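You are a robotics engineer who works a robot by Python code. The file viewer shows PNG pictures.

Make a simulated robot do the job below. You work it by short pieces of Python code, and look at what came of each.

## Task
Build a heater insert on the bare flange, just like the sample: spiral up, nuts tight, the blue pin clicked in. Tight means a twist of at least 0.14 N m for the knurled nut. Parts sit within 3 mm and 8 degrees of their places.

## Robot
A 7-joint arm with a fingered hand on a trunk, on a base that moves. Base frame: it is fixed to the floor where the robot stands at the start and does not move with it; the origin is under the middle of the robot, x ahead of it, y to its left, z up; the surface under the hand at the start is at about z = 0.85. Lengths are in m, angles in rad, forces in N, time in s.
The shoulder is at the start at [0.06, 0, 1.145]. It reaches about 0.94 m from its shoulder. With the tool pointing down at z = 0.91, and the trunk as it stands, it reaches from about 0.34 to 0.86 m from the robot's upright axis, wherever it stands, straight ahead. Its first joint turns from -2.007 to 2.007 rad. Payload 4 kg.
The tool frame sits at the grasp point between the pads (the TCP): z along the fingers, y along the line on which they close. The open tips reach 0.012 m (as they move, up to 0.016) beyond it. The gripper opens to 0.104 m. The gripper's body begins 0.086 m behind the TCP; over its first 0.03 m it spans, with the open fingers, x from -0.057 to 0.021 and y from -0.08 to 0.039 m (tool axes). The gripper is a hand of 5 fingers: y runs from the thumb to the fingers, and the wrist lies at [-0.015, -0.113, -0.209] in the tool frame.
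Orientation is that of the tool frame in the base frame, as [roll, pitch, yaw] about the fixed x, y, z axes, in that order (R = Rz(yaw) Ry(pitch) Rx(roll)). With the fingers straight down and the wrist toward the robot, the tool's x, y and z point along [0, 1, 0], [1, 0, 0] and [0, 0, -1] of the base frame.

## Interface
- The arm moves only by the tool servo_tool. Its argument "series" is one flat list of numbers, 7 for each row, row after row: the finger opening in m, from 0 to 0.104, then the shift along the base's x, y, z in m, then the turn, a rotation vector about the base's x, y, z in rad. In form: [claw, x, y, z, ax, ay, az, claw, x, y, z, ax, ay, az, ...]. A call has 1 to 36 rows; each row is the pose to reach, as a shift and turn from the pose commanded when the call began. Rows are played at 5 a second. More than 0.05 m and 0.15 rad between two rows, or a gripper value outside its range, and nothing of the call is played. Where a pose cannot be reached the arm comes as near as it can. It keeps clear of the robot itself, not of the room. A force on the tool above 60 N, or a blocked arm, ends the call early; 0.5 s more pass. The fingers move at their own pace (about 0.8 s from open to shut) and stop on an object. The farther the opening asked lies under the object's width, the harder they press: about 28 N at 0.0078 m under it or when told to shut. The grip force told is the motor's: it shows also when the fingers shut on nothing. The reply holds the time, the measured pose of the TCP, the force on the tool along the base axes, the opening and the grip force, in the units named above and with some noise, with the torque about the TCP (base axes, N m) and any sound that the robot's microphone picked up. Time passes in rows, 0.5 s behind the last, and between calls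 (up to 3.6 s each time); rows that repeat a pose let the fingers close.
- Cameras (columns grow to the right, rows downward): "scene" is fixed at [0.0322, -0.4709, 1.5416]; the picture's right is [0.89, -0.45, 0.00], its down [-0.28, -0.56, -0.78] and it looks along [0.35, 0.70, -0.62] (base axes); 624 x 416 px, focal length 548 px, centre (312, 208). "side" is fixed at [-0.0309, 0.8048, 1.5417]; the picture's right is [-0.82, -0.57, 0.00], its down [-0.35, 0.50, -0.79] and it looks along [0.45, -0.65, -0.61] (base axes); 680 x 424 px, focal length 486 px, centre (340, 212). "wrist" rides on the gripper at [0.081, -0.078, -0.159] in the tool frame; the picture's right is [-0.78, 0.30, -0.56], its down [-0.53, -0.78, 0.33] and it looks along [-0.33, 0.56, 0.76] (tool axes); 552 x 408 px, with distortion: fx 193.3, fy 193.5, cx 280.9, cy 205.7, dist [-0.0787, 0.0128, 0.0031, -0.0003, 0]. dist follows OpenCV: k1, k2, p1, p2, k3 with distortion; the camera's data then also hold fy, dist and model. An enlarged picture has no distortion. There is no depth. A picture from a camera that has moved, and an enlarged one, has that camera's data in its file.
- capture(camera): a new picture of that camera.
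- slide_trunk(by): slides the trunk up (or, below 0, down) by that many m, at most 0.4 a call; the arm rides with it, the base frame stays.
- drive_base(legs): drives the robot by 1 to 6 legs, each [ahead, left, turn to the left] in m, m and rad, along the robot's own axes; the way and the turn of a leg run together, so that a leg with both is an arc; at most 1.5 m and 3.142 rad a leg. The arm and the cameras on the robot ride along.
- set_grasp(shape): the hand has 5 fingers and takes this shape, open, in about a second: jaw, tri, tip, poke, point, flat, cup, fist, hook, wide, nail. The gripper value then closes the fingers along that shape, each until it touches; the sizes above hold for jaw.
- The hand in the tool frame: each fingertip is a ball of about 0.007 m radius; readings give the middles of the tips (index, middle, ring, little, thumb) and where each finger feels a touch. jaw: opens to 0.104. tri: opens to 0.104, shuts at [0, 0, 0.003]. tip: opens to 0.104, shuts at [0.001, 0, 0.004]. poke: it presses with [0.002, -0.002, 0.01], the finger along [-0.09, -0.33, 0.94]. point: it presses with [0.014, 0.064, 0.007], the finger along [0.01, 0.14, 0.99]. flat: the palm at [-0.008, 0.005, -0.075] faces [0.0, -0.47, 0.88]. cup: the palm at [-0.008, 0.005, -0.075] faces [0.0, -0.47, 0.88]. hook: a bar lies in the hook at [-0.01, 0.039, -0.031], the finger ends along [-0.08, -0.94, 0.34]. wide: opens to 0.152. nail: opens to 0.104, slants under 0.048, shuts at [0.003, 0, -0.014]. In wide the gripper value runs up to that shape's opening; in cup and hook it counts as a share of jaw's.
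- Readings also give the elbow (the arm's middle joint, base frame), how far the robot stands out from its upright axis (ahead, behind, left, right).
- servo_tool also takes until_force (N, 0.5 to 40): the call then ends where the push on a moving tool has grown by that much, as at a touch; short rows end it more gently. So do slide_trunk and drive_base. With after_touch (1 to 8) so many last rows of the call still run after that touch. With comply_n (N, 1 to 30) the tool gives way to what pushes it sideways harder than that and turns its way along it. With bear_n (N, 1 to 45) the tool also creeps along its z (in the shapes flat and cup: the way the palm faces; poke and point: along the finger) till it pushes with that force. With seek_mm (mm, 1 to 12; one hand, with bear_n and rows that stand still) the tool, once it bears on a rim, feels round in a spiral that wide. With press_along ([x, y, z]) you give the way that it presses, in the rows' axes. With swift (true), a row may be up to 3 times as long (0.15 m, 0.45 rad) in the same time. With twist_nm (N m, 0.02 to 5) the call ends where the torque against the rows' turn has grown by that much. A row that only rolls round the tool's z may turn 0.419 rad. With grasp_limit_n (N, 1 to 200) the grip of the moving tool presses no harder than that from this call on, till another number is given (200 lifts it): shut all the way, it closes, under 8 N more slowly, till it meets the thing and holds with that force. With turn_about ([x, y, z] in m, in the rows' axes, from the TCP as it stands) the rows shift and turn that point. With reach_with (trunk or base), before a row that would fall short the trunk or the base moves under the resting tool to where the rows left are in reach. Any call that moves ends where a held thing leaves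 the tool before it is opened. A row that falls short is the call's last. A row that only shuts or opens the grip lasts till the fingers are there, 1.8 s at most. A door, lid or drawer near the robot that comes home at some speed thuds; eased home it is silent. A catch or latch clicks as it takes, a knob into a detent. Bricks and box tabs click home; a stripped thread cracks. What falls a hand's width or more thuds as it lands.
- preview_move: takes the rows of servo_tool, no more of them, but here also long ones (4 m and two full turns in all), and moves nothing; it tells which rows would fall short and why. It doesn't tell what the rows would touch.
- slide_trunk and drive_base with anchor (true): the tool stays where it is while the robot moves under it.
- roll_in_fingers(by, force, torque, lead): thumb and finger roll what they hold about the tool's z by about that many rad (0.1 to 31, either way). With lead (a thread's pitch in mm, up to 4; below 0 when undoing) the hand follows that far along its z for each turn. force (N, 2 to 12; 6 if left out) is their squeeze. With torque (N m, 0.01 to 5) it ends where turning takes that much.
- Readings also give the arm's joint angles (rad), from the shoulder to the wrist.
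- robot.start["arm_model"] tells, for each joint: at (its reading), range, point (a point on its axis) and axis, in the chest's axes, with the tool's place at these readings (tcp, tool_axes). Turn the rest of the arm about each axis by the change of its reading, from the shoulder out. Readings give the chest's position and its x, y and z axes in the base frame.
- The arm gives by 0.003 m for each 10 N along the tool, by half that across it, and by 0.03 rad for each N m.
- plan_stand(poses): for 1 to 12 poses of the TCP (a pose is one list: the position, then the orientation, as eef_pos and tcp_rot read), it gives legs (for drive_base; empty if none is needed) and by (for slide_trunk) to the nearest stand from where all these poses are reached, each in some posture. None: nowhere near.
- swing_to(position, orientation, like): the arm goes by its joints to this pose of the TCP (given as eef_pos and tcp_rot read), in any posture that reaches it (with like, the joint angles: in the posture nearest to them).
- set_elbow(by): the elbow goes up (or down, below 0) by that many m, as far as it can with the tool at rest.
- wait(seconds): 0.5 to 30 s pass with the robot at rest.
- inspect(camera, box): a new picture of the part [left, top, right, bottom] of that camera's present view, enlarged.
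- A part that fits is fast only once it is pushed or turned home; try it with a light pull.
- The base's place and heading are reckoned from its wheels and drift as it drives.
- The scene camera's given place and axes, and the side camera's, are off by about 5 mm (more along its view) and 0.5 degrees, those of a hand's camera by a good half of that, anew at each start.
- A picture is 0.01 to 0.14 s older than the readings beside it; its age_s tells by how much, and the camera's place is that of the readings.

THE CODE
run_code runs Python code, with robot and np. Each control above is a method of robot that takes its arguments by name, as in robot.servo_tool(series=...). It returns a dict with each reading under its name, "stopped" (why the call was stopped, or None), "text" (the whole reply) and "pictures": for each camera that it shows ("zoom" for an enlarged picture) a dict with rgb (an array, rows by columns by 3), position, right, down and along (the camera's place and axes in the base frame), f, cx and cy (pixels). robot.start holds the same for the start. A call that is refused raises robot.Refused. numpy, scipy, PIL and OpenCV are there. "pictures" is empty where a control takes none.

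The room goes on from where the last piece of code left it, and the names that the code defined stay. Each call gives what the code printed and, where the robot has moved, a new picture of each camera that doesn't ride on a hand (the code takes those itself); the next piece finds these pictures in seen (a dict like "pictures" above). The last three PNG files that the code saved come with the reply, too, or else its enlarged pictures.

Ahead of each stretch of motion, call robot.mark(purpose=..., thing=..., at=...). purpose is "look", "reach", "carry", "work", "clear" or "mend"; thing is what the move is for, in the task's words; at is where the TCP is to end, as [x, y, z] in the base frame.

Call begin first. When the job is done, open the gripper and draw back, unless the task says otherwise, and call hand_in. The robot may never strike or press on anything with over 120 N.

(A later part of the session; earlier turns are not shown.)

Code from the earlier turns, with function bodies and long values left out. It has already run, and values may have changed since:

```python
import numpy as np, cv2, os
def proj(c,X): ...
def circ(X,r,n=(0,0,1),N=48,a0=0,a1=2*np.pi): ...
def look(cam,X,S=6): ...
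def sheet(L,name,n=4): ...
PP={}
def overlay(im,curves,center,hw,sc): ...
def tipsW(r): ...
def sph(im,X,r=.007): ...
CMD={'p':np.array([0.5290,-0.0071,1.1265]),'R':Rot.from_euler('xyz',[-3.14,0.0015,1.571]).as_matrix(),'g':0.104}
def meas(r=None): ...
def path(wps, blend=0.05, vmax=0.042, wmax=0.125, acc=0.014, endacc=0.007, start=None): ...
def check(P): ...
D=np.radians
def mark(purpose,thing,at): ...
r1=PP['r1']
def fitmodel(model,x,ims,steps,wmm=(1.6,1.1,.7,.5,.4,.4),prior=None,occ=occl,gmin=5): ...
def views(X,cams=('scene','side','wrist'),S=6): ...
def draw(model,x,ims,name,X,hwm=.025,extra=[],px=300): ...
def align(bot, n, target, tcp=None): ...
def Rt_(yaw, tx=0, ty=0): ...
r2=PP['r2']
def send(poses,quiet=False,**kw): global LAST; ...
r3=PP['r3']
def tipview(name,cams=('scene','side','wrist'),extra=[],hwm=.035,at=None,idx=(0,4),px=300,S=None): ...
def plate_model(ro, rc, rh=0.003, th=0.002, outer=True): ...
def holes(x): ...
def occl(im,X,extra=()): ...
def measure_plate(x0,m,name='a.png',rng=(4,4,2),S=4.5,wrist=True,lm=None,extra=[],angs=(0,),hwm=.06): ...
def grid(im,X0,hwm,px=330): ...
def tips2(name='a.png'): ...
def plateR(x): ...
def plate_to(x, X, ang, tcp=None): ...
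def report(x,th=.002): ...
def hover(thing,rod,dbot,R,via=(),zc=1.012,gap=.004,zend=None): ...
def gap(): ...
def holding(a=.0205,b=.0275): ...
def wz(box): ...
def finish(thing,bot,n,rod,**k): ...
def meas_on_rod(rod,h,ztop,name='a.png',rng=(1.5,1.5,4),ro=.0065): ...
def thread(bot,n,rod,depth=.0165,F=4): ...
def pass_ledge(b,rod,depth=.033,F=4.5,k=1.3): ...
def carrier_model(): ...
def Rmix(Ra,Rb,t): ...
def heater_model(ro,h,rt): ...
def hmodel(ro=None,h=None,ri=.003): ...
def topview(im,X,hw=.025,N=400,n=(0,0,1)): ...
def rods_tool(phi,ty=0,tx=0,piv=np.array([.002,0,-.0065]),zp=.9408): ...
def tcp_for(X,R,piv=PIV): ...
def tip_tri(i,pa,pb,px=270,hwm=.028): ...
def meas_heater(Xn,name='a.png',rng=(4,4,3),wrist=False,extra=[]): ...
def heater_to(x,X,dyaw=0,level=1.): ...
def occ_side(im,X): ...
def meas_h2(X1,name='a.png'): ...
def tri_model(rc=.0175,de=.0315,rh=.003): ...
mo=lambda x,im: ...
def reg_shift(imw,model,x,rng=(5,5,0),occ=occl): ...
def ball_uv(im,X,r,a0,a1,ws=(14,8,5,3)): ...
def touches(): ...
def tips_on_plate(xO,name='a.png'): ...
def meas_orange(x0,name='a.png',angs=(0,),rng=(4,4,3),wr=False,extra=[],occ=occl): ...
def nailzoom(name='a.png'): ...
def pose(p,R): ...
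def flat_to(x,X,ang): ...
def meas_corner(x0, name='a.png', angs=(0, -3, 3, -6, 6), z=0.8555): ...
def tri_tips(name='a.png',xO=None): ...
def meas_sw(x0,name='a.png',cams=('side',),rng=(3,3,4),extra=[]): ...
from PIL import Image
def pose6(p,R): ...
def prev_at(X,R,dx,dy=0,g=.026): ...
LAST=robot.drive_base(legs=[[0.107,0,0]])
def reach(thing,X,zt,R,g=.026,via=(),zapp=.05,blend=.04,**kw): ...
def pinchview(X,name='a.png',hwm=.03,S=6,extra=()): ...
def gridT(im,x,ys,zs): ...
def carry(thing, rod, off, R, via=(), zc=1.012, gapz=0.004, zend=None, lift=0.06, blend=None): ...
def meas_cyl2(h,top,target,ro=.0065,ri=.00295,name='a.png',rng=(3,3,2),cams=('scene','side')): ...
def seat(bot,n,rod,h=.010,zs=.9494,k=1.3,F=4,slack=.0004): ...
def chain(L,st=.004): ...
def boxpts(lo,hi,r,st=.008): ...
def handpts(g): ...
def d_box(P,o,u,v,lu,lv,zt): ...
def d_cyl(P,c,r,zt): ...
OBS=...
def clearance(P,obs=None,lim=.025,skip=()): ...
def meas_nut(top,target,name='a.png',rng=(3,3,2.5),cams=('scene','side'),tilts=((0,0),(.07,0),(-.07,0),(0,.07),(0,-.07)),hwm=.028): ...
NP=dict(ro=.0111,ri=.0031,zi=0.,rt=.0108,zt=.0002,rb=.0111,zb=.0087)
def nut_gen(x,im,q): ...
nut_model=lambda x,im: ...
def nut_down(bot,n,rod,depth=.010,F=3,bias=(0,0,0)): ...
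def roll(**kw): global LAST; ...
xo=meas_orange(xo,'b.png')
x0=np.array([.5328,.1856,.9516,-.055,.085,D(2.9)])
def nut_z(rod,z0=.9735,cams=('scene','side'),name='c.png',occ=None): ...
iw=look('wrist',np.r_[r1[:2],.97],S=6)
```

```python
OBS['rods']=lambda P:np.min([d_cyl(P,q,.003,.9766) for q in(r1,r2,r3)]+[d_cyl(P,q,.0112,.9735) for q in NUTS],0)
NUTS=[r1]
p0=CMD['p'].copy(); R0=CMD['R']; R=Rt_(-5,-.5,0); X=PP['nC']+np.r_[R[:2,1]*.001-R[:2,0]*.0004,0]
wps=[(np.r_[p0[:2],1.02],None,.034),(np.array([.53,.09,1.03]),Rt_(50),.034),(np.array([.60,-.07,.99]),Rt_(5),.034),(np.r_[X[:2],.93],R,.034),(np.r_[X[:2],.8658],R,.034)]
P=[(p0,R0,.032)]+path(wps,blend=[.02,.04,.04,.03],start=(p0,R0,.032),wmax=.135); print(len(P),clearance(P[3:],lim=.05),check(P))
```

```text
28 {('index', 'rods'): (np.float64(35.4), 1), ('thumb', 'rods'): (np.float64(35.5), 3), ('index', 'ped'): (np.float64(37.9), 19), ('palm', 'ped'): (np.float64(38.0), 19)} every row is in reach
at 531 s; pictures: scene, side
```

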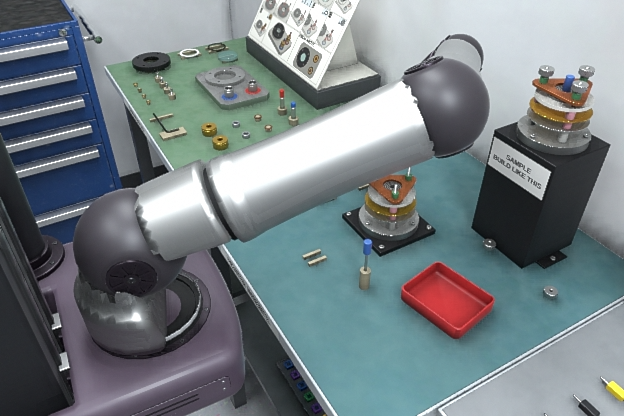

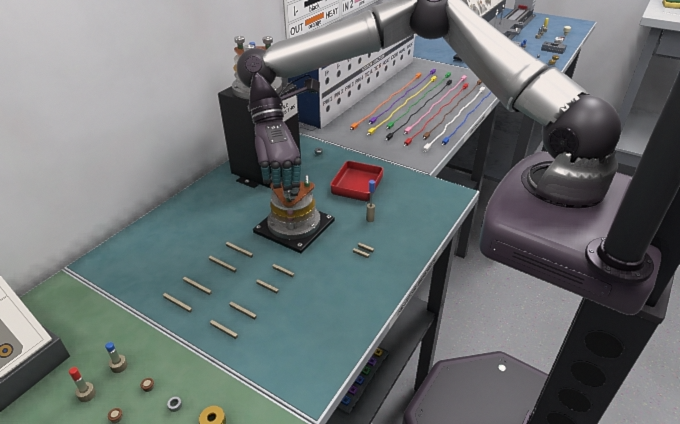

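```python
mark('reach','knurled nut',np.r_[X[:2],.8637]); r=send(P); print(r['stopped'])
pinchview(PP['nC'],extra=[circ(PP['nC'],.0112,N=24)],hwm=.035); print(tipsW(LAST)[[0,4]],touches())
nut_z(r1,name='b.png')
xt=meas_orange(np.array([.5328,.1856,.9494,0,0,D(2.9)]),'c.png')
```

```text
time_s: 537.7 | eef_pos: [0.6734, -0.0903, 0.8661] | tcp_rot: [3.131, -0.002, 1.491] | wrist_force: [0.2, -0.5, -0.3] | wrist_torque: [-0.02, 0.04, 0.01] | gripper_width: 0.0338 | grasp_force: 0.1 | fingertips: [[0.0004, 0.0247, 0.0042], [-0.0097, -0.0048, -0.0476], [-0.0249, -0.0069, -0.055], [-0.036, -0.0089, -0.0619], [0.0007, -0.0253, 0.0035]] | joints allow a turn about the tool's z of: [2.269, -1.92]
None
[[ 0.6981 -0.0919  0.8622]
 [ 0.6483 -0.0876  0.8623]] None
scene 0.9732 [0.9732] 0.082 91
side 0.9731 [0.9731] 0.124 88
plate [0.5339 0.1865 0.9482] tilt [-0.4  0.3] hole at 2.86 {'med': 0.139, 'n': 123, 'sd': array([0.07, 0.05, 0.05, 2.41, 2.37, 2.52])}
at 538 s; pictures: scene, side, a.png, b.png, c.png
```

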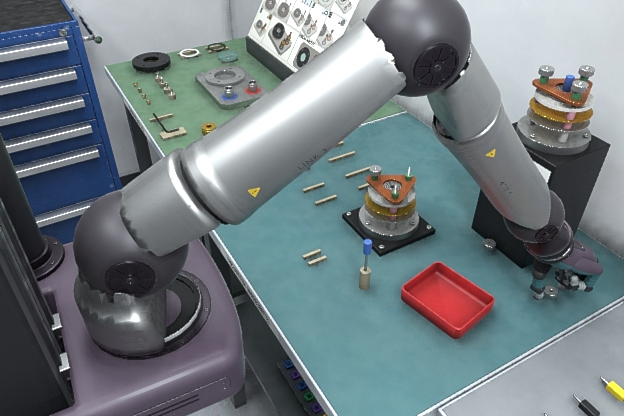

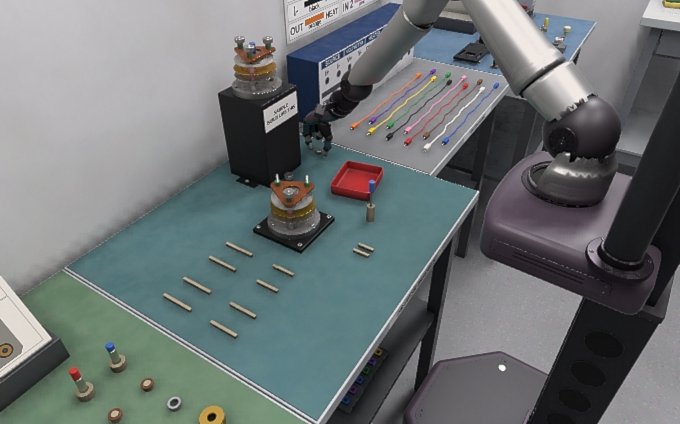

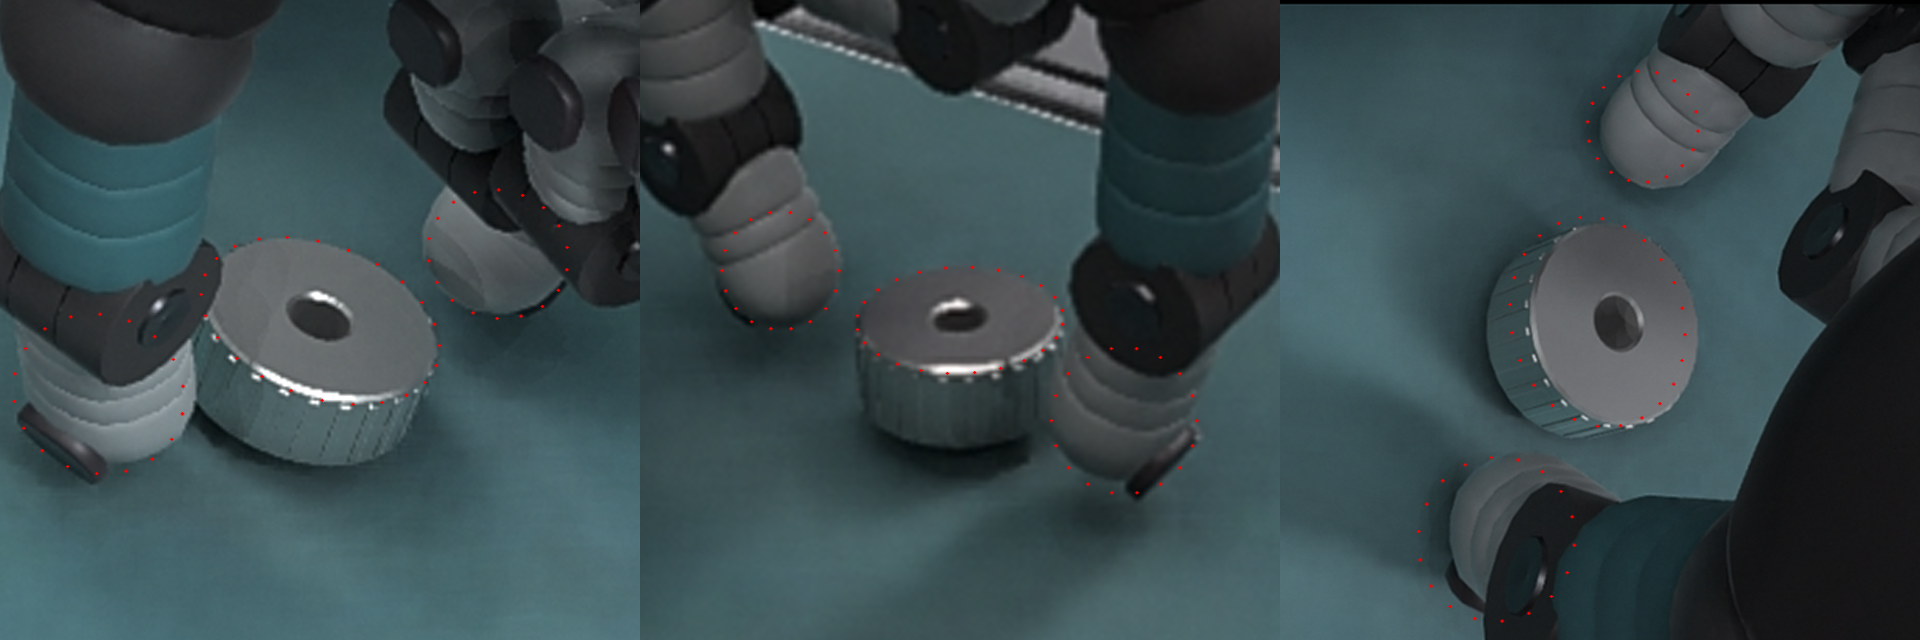

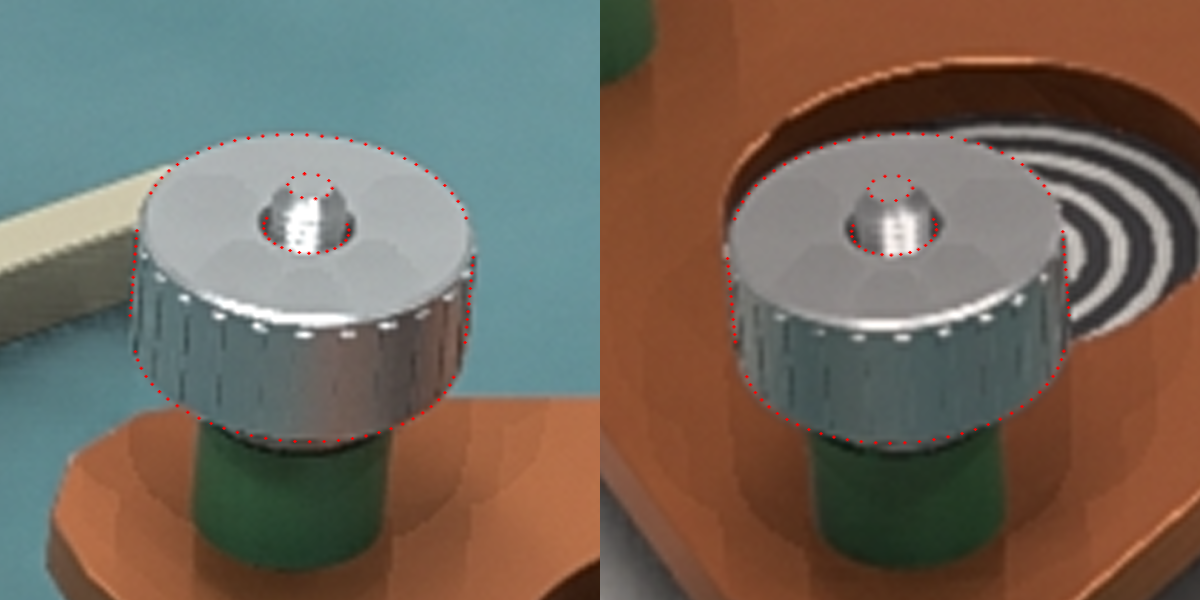

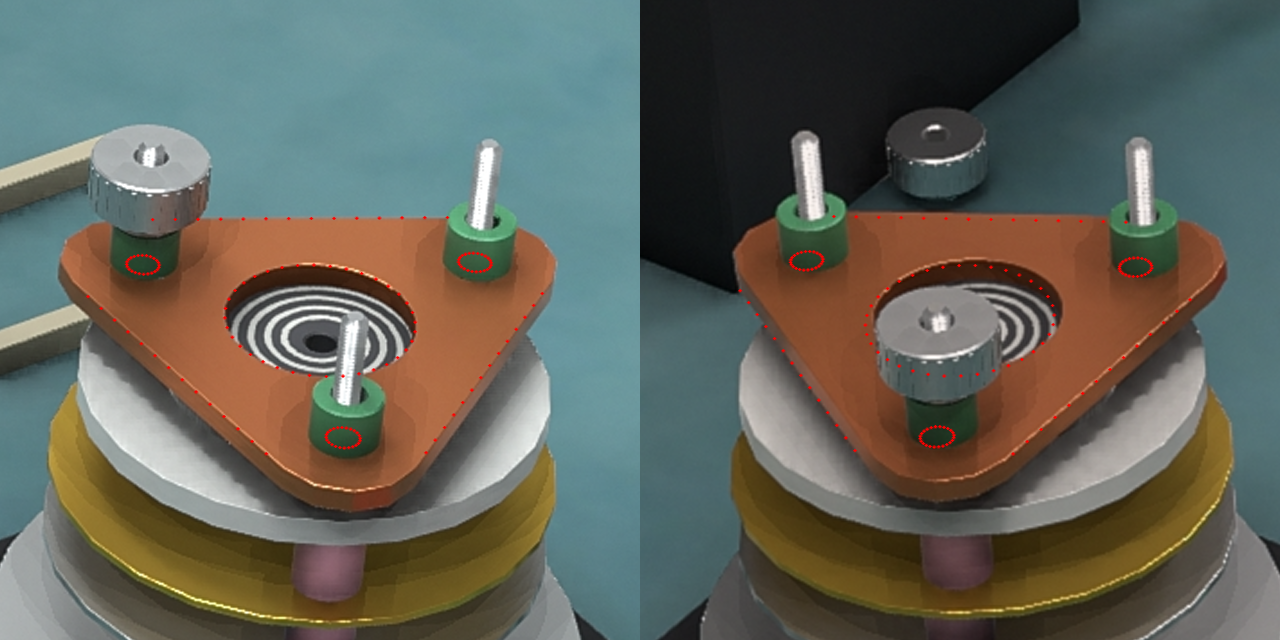

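```python
R=CMD['R']; p=CMD['p']+[.0003,-.0015,-.0027]
r=send([(p+[0,0,.0008],R,.031),(p,R,.028),(p,R,0),(p,R,0)],grasp_limit_n=7)
print(gap(),touches(),tipsW(LAST)[[0,4]])
pinchview(PP['nC'],extra=[circ(PP['nC'],.0112,N=24)],hwm=.035)
def handview(name='b.png',Xt=(.03,-.06,-.14),hwm=.11,S=3,g=.03,parts=('cam','wrist','palm')):
    pt,Rt=meas(); L=[]; H=handpts(g)
    for cn in('scene','side'):
        X=pt+Rt@np.array(Xt); im=look(cn,X,S=S); hw=im.c['f']*hwm/np.linalg.norm(im.c['p']-X); cv=[]
        for k in parts:
            Q=H[k]
            for q in (Q[[0,len(Q)//2,-1]] if k!='palm' else Q[[0,-1]]): cv.append(sph(im,pt+Rt@q[:3],q[3]))
        cv.append(sph(im,pt+Rt@np.array([.081,-.078,-.159]),.002))
        L.append(overlay(im,cv,X,hw,420/hw))
    sheet(L,name,2)
handview()
```

```text
time_s: 540.4 | eef_pos: [0.6739, -0.0936, 0.8632] | tcp_rot: [3.133, -0.001, 1.49] | wrist_force: [-0.1, -0.6, 2.3] | mean force: [-0.05, 0.19, 1.26] | wrist_torque: [-0.02, -0.02, -0.01] | gripper_width: 0.015 | grasp_force: 3.4 | fingertips: [[0.0008, 0.0158, 0.0043], [-0.0093, -0.0028, -0.0536], [-0.0252, -0.006, -0.0622], [-0.0368, -0.0073, -0.0671], [-0.0004, -0.0157, 0.003]] | touch: [[-0.0003, 0.0114, 0.0059], -, -, -, [-0.0011, -0.0125, 0.0048]] | joints allow a turn about the tool's z of: [2.269, -1.92]
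0.03154964342112284 [[-1.1, -4.4, 1.6], None, None, None, [-0.7, 3.2, 1.8]] [[ 0.6897 -0.0941  0.859 ]
 [ 0.6582 -0.0927  0.8601]]
at 540 s; pictures: scene, side, a.png, b.png
```

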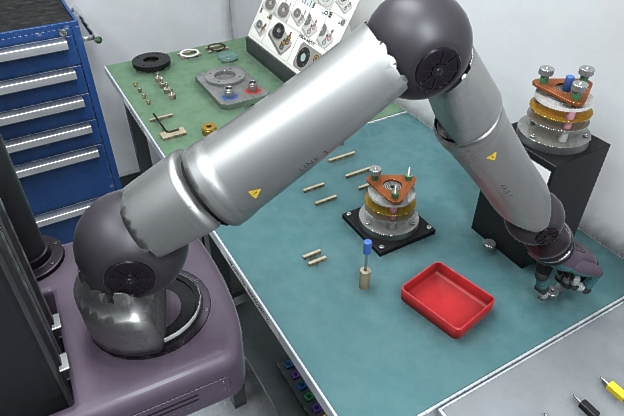

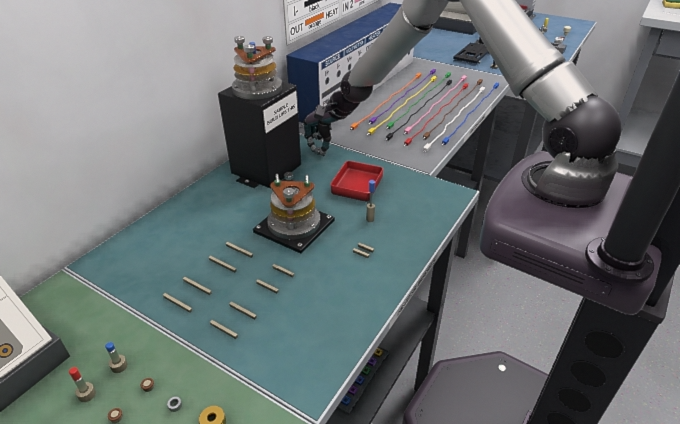

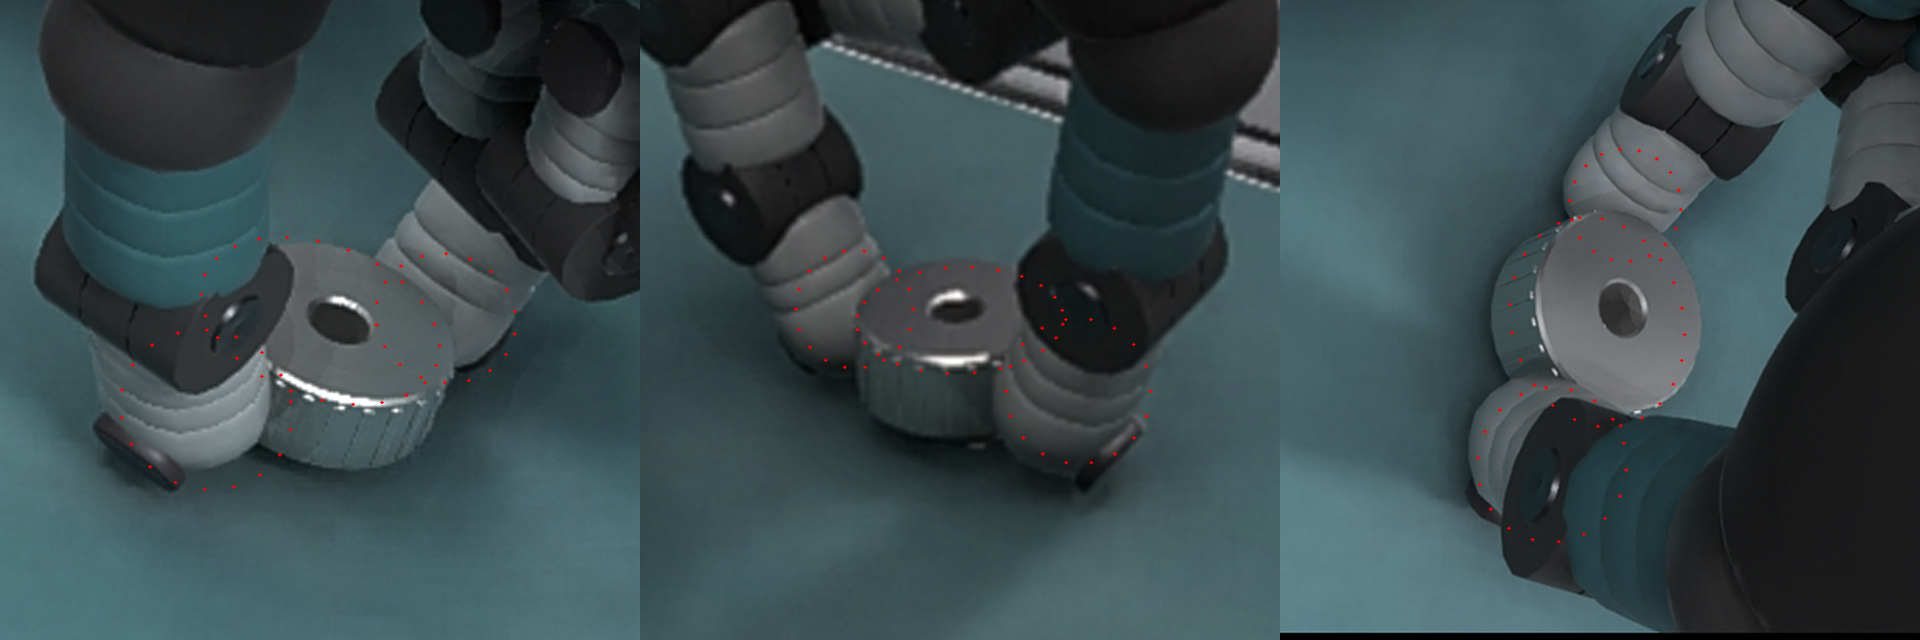

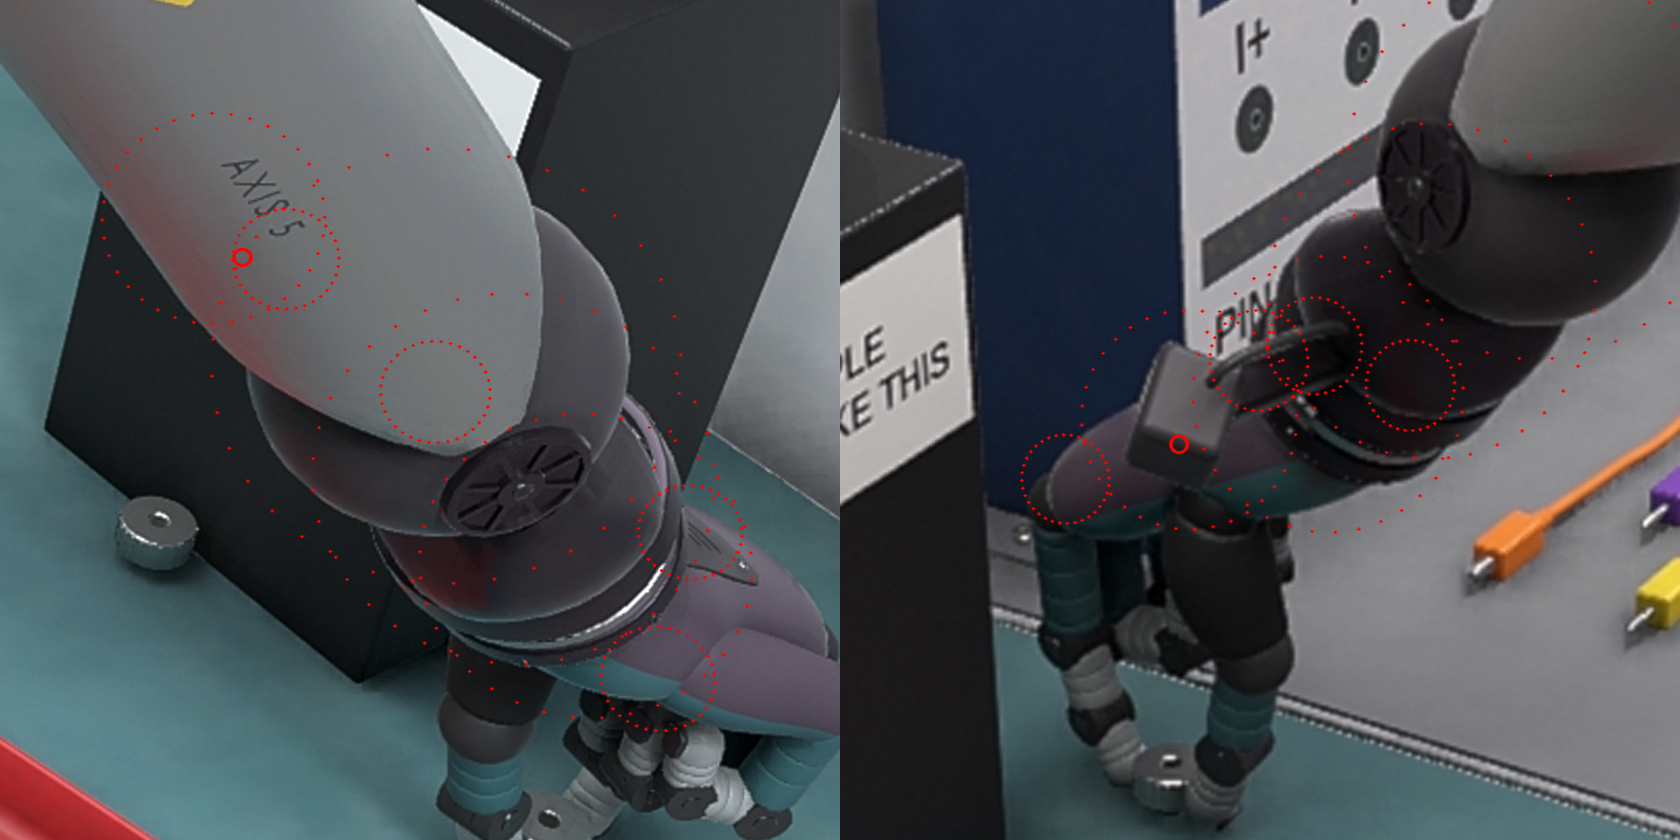

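```python
LM=['nB']
off=np.array([-.001,-.0003,.0132]); R=Rt_(0,-.5,0); p0=CMD['p'].copy()
tgt=np.r_[r2[:2]+[0,-.0005],r2[2]+.004]-R@off
P=path([(np.r_[p0[:2],.92],None,0),(np.array([.585,-.05,.99]),R,0),(np.array([.57,.10,1.018]),R,0),(np.r_[tgt[:2],1.014],R,0),(tgt,R,0)],blend=[.03,.05,.04,.012],acc=.009)
print(len(P),clearance(P,lim=.04),check(P))
mark('carry','knurled nut',np.r_[r2[:2],.975]); r=send(P[:4]); print(gap(),touches())
if gap()>.027 and LAST['grasp_force']>2:
    r=send(P[4:]+[P[-1]]); print(r['stopped'])
    pt,Rt=meas(); print(gap(),touches())
    bot,n=meas_nut(pt+Rt@off+[0,0,.014],r2)
```

```text
16 {('index', 'ped'): (np.float64(31.5), 4), ('palm', 'ped'): (np.float64(32.1), 4), ('index', 'rods'): (np.float64(8.2), 15), ('thumb', 'rods'): (np.float64(7.6), 15), ('index', 'stack'): (np.float64(33.0), 15), ('thumb', 'stack'): (np.float64(32.3), 15)} every row is in reach
time_s: 541.8 | eef_pos: [0.6606, -0.0845, 0.9269] | tcp_rot: [3.133, 0.0, 1.498] | wrist_force: [0.0, 0.0, 0.0] | wrist_torque: [0.03, 0.04, 0.02] | gripper_width: 0.0149 | grasp_force: 3.4 | fingertips: [[0.0008, 0.0158, 0.0043], [-0.0093, -0.0028, -0.0536], [-0.0255, -0.0063, -0.0613], [-0.0368, -0.0073, -0.0671], [-0.0001, -0.0165, 0.0036]] | touch: [[-0.0013, 0.0111, 0.0043], -, -, -, [-0.0019, -0.0107, 0.003]] | joints allow a turn about the tool's z of: [2.618, -2.269]
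0.03232011757404357 [[-2.1, -4.7, 0.0], None, None, None, [-1.8, 5.8, -0.6]]
time_s: 545.3 | eef_pos: [0.569, 0.1895, 0.9927] | tcp_rot: [3.137, -0.001, 1.57] | wrist_force: [0.5, 0.4, 0.8] | wrist_torque: [0.0, 0.02, -0.01] | gripper_width: 0.0178 | grasp_force: 2.9 | fingertips: [[0.0004, 0.0153, 0.0047], [-0.0075, -0.0041, -0.0538], [-0.0258, -0.0061, -0.0616], [-0.0363, -0.0073, -0.0671], [-0.0001, -0.0165, 0.0036]] | touch: [[-0.0004, 0.0106, 0.0033], -, -, -, [-0.0019, -0.0106, 0.0023]] | joints allow a turn about the tool's z of: [2.793, -3.665]
None
0.03182294769502034 [[-0.8, -4.7, -1.4], None, None, None, [-1.8, 5.9, -1.3]]
top [0.5681 0.1876 0.9945] bottom-target mm [-0.69  0.65  3.93] tilt deg [ 1.4 -0. ] 0.107 131
at 545 s; pictures: scene, side, a.png
```

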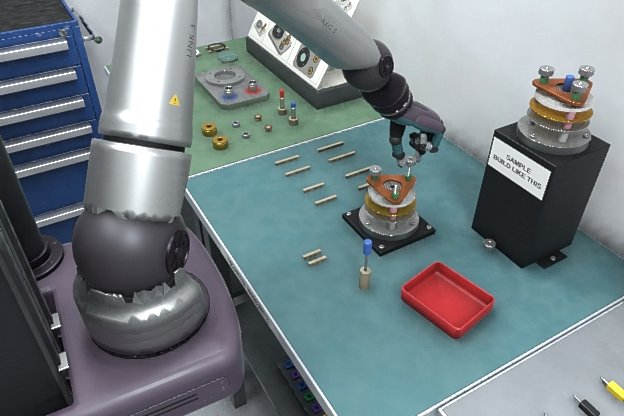

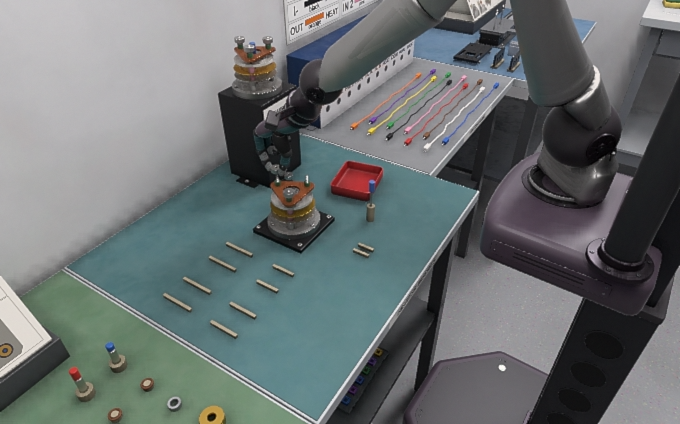

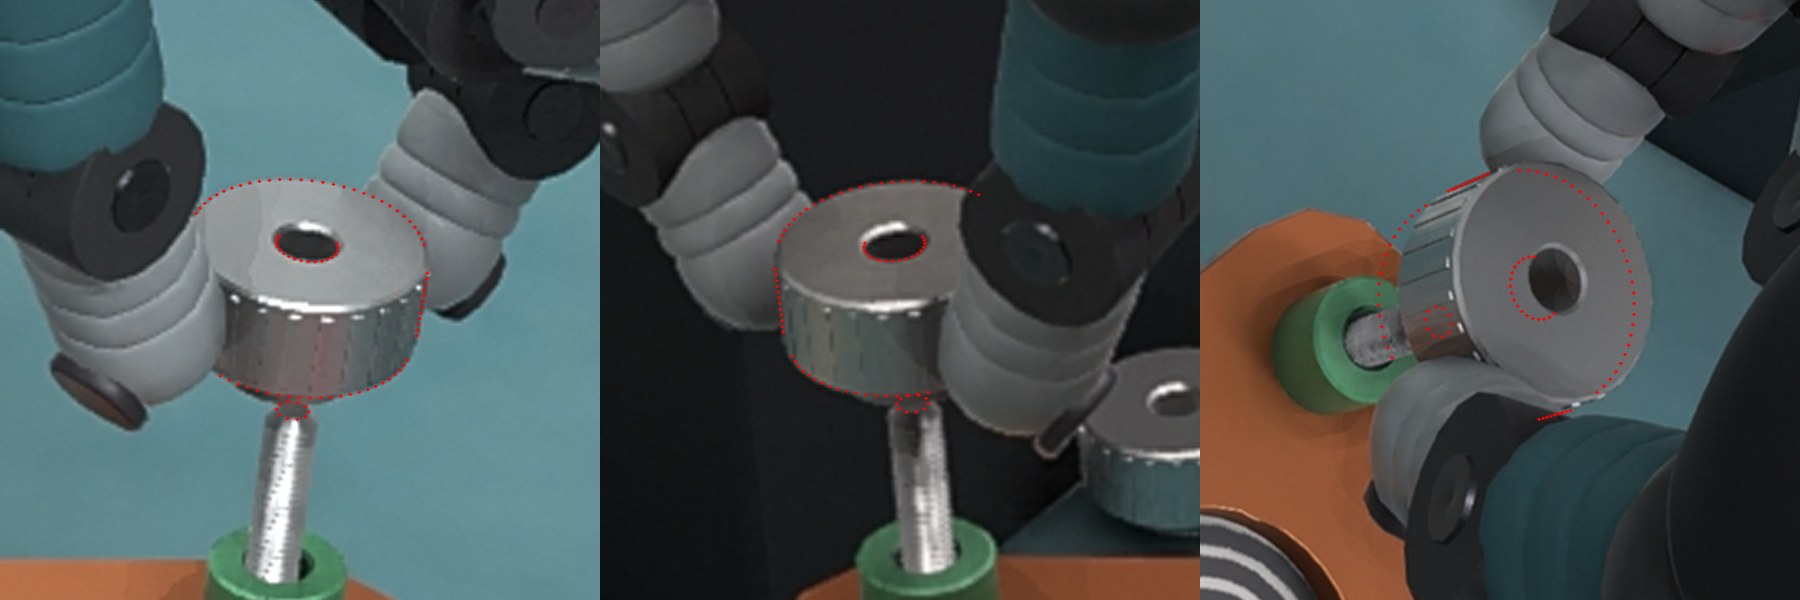

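```python
def nut_on(bot,n,rod,bias=(0,0,0),F=3,depth=.0168):
    z0=min(bot[2],rod[2]+.0015)
    pa,Ra=align(bot+bias,n,np.r_[rod[:2],z0]); tot=z0-(rod[2]-depth)
    dz=[.0012,.0024,.0038,.0055,.008,.0105,.0128,.0145]+list(np.linspace(.0157,tot,4))
    return send([(pa,Ra,0)]*2+[(pa-[0,0,z],Ra,0) for z in dz],until_force=F)
r=nut_on(bot+n*.003*[1,1,0],np.array([0,0,1.]),r2,bias=np.array([0,.0003,0])); print(r['stopped'],touches())
pt,Rt=meas(); bot,n=meas_nut(pt+Rt@off+[0,0,.014],r2)
```

```text
time_s: 548.6 | eef_pos: [0.57, 0.1876, 0.9743] | tcp_rot: [3.137, -0.001, 1.57] | wrist_force: [-1.5, 0.0, 1.6] | wrist_torque: [-0.01, -0.01, 0.03] | gripper_width: 0.0167 | grasp_force: 3.3 | fingertips: [[0.0004, 0.0153, 0.0047], [-0.0075, -0.0041, -0.0538], [-0.0258, -0.0061, -0.0616], [-0.0363, -0.0073, -0.0671], [-0.0001, -0.0165, 0.0036]] | touch: [[-0.0009, 0.0113, 0.0034], -, -, -, [-0.0021, -0.0114, 0.0033]] | joints allow a turn about the tool's z of: [2.793, -3.665]
None [[-1.3, -4.0, -1.3], None, None, None, [-2.0, 5.1, -0.3]]
top [0.5685 0.187  0.9756] bottom-target mm [  0.07  -0.09 -14.93] tilt deg [-0.5  0.3] 0.093 138
at 549 s; pictures: scene, side, a.png
```

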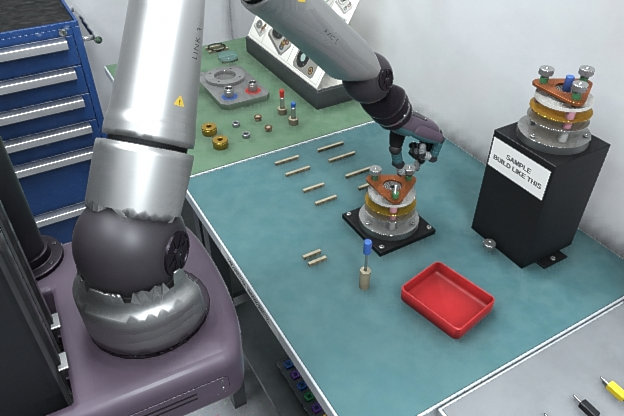

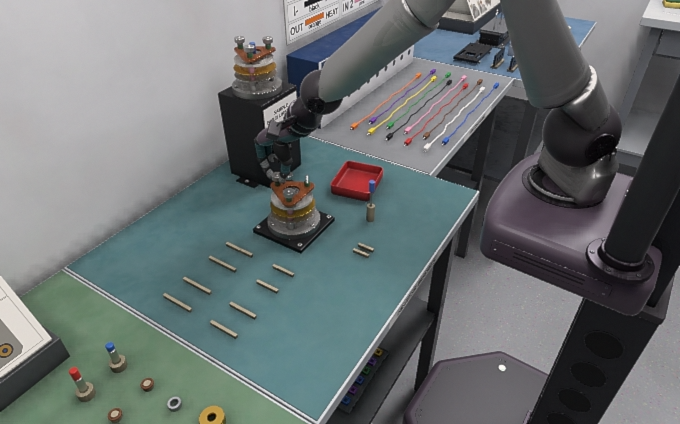

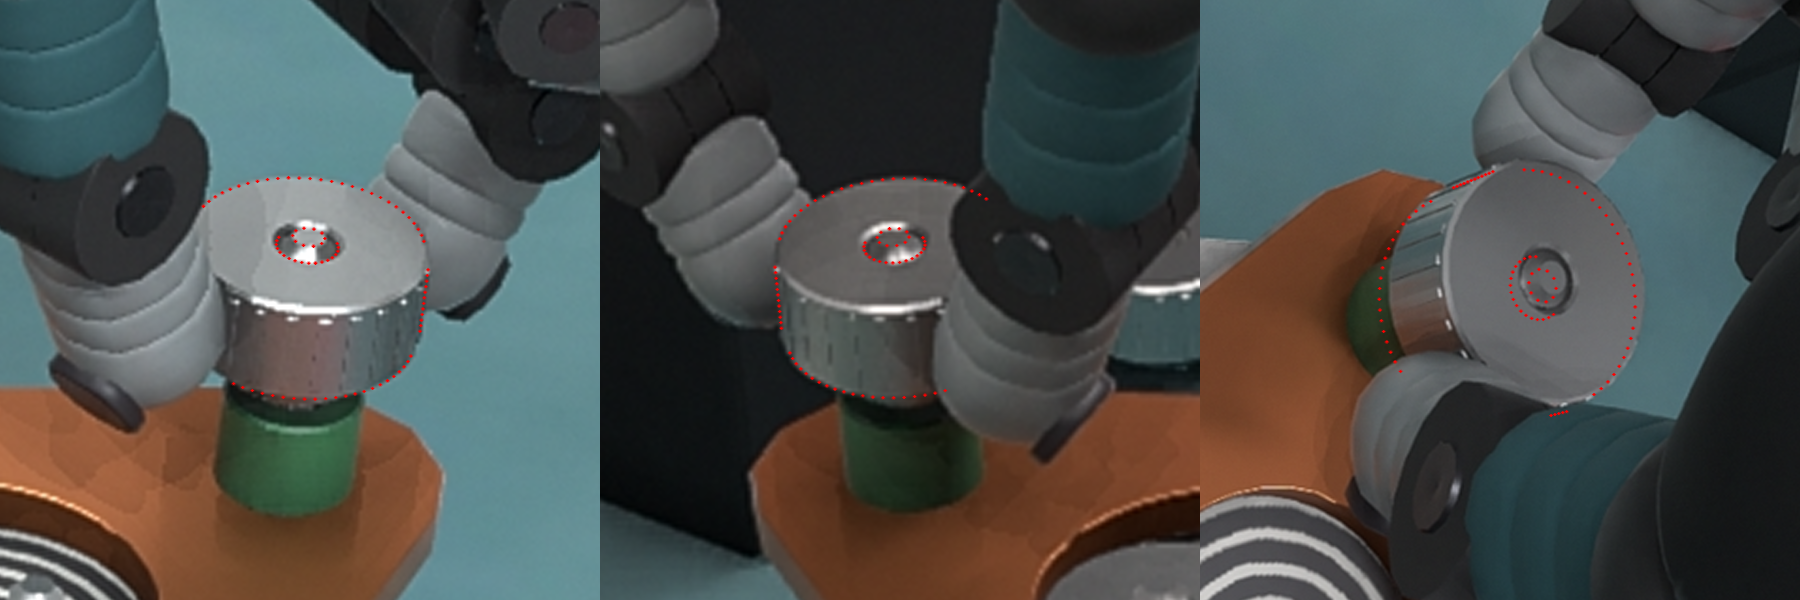

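```python
NUTS=[r1,r2]
mark('work','knurled nut',np.r_[r2[:2],.9725])
p=CMD['p']+[-.0005,-.0022,.0008]; R=CMD['R']
send([(CMD['p'],R,.025),(p,R,.025)],quiet=True)
r=roll(by=12.6,lead=1.05,torque=0.06,force=6)
nut_z(r2,name='a.png'); pinchview(np.r_[r2[:2],.97],name='b.png',hwm=.07,S=4)
```

```text
time_s: 586.1
eef_pos: [0.5683, 0.1862, 0.9708]
tcp_rot: [3.137, -0.001, 1.57]
wrist_force: [-0.4, 0.2, -0.3]
mean force: [0.5, -0.05, 0.3]
wrist_torque: [0.0, 0.01, 0.01]
gripper_width: 0.0257
grasp_force: 0.1
shape: tip
fingertips: [[0.0051, 0.0196, 0.0043], [-0.009, -0.0029, -0.0473], [-0.0253, -0.0069, -0.0549], [-0.0368, -0.0075, -0.061], [-0.005, -0.0194, 0.003]]
joint angles: [-0.792, 0.654, -0.497, 1.812, 0.099, 0.138, 0.382]
elbow: [0.2032, 0.1522, 1.4297]
trunk travel left (down, up): [-0.731, 0.259]
robot x, y, heading: [-0.0033, -0.0027, 0.003]
stands out: [0.618, 0.276, 0.276, 0.276]
chest position: [-0.001, 0.0021, 1.15]
chest axes: [[1.0, -0.0019, -0.0014], [0.0019, 1.0, -0.0015], [0.0014, 0.0015, 1.0]]
fingers rolled: 12.584
strokes: 17
scene 0.9735 [0.9734] 0.095 84
side 0.9732 [0.9734] 0.102 83
at 586 s; pictures: scene, side, a.png, b.png
```

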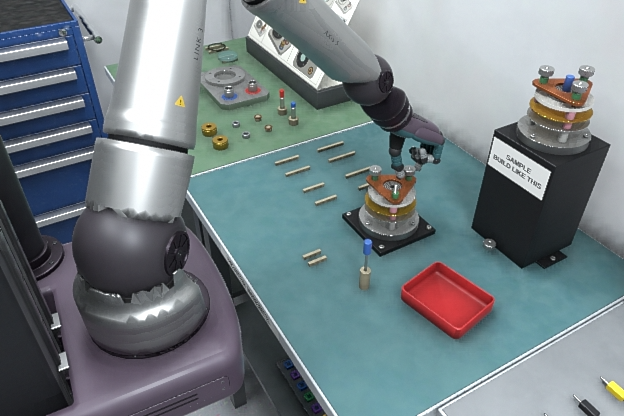

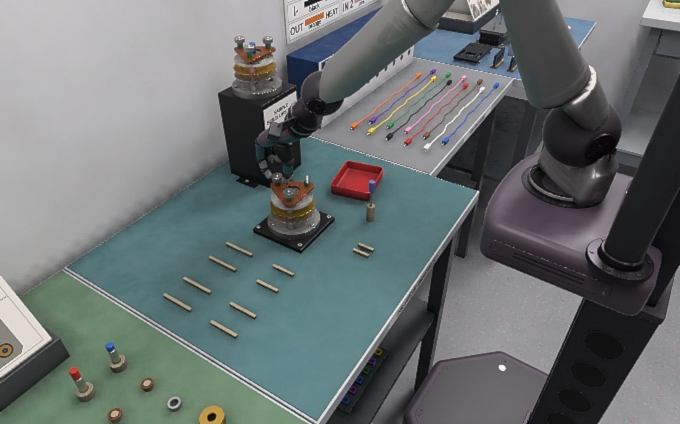

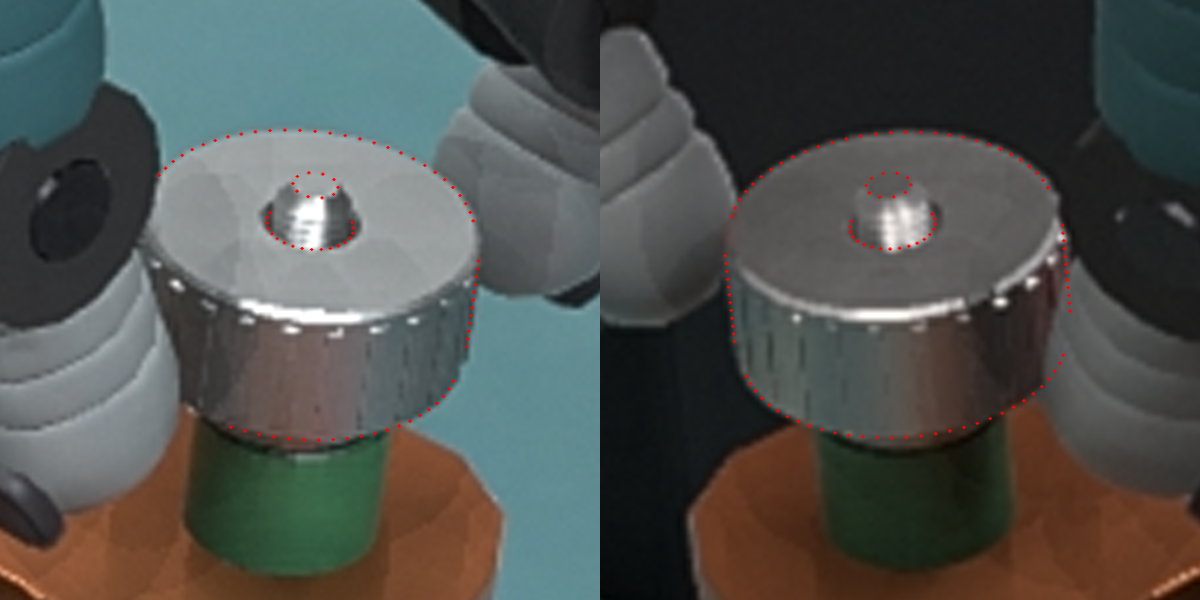

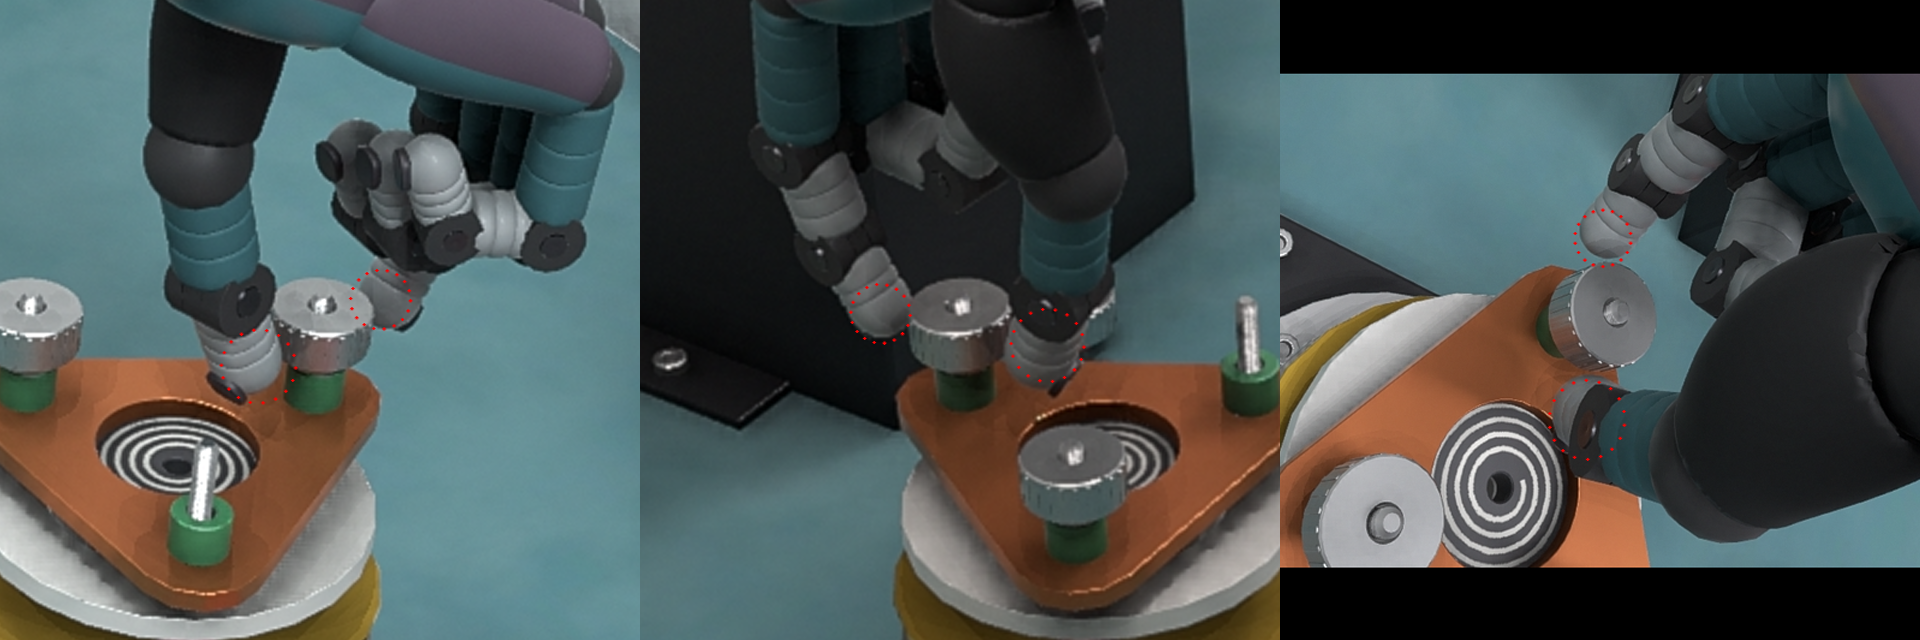

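```python
def line3(a,b,N=60): return np.linspace(a,b,N)
def ped_model(y,im):
    A=np.array([y[0],y[1],.8503]); B=np.array([y[2],y[3],.8503]); up=np.array([0,0,y[4]-.8503]); t=(B-A)/np.linalg.norm(B-A)
    Pn=[line3(A+t*.004,B-t*.004,50),line3(A+up+t*.004,B+up-t*.004,40),line3(A+up*.02,A+up*.98,50),line3(B+up*.02,B+up*.98,50)]
    Tn=[np.tile(t,(50,1)),np.tile(t,(40,1)),np.tile([0,0,1.],(50,1)),np.tile([0,0,1.],(50,1))]
    return np.vstack(Pn),np.vstack(Tn)
Xc=np.array([.675,.04,.96]); ims=views(Xc,cams=('scene','side'),S=2.4)
y,info=fitmodel(ped_model,[.672,.105,.679,-.023,1.069],ims,[1e-3]*5,wmm=(3,2,1.4,1,.8)); print(y,info)
draw(ped_model,y,ims,'a.png',Xc,hwm=.13,px=450)
draw(ped_model,y,views(PP['nB'],cams=('scene','side'),S=6),'b.png',PP['nB'],hwm=.06,px=400)
```

```text
[ 0.6731  0.107   0.6795 -0.0227  1.0683] {'med': 0.162, 'n': 212, 'sd': array([0.09, 0.09, 0.06, 0.08, 0.06])}
at 586 s; pictures: a.png, b.png
```

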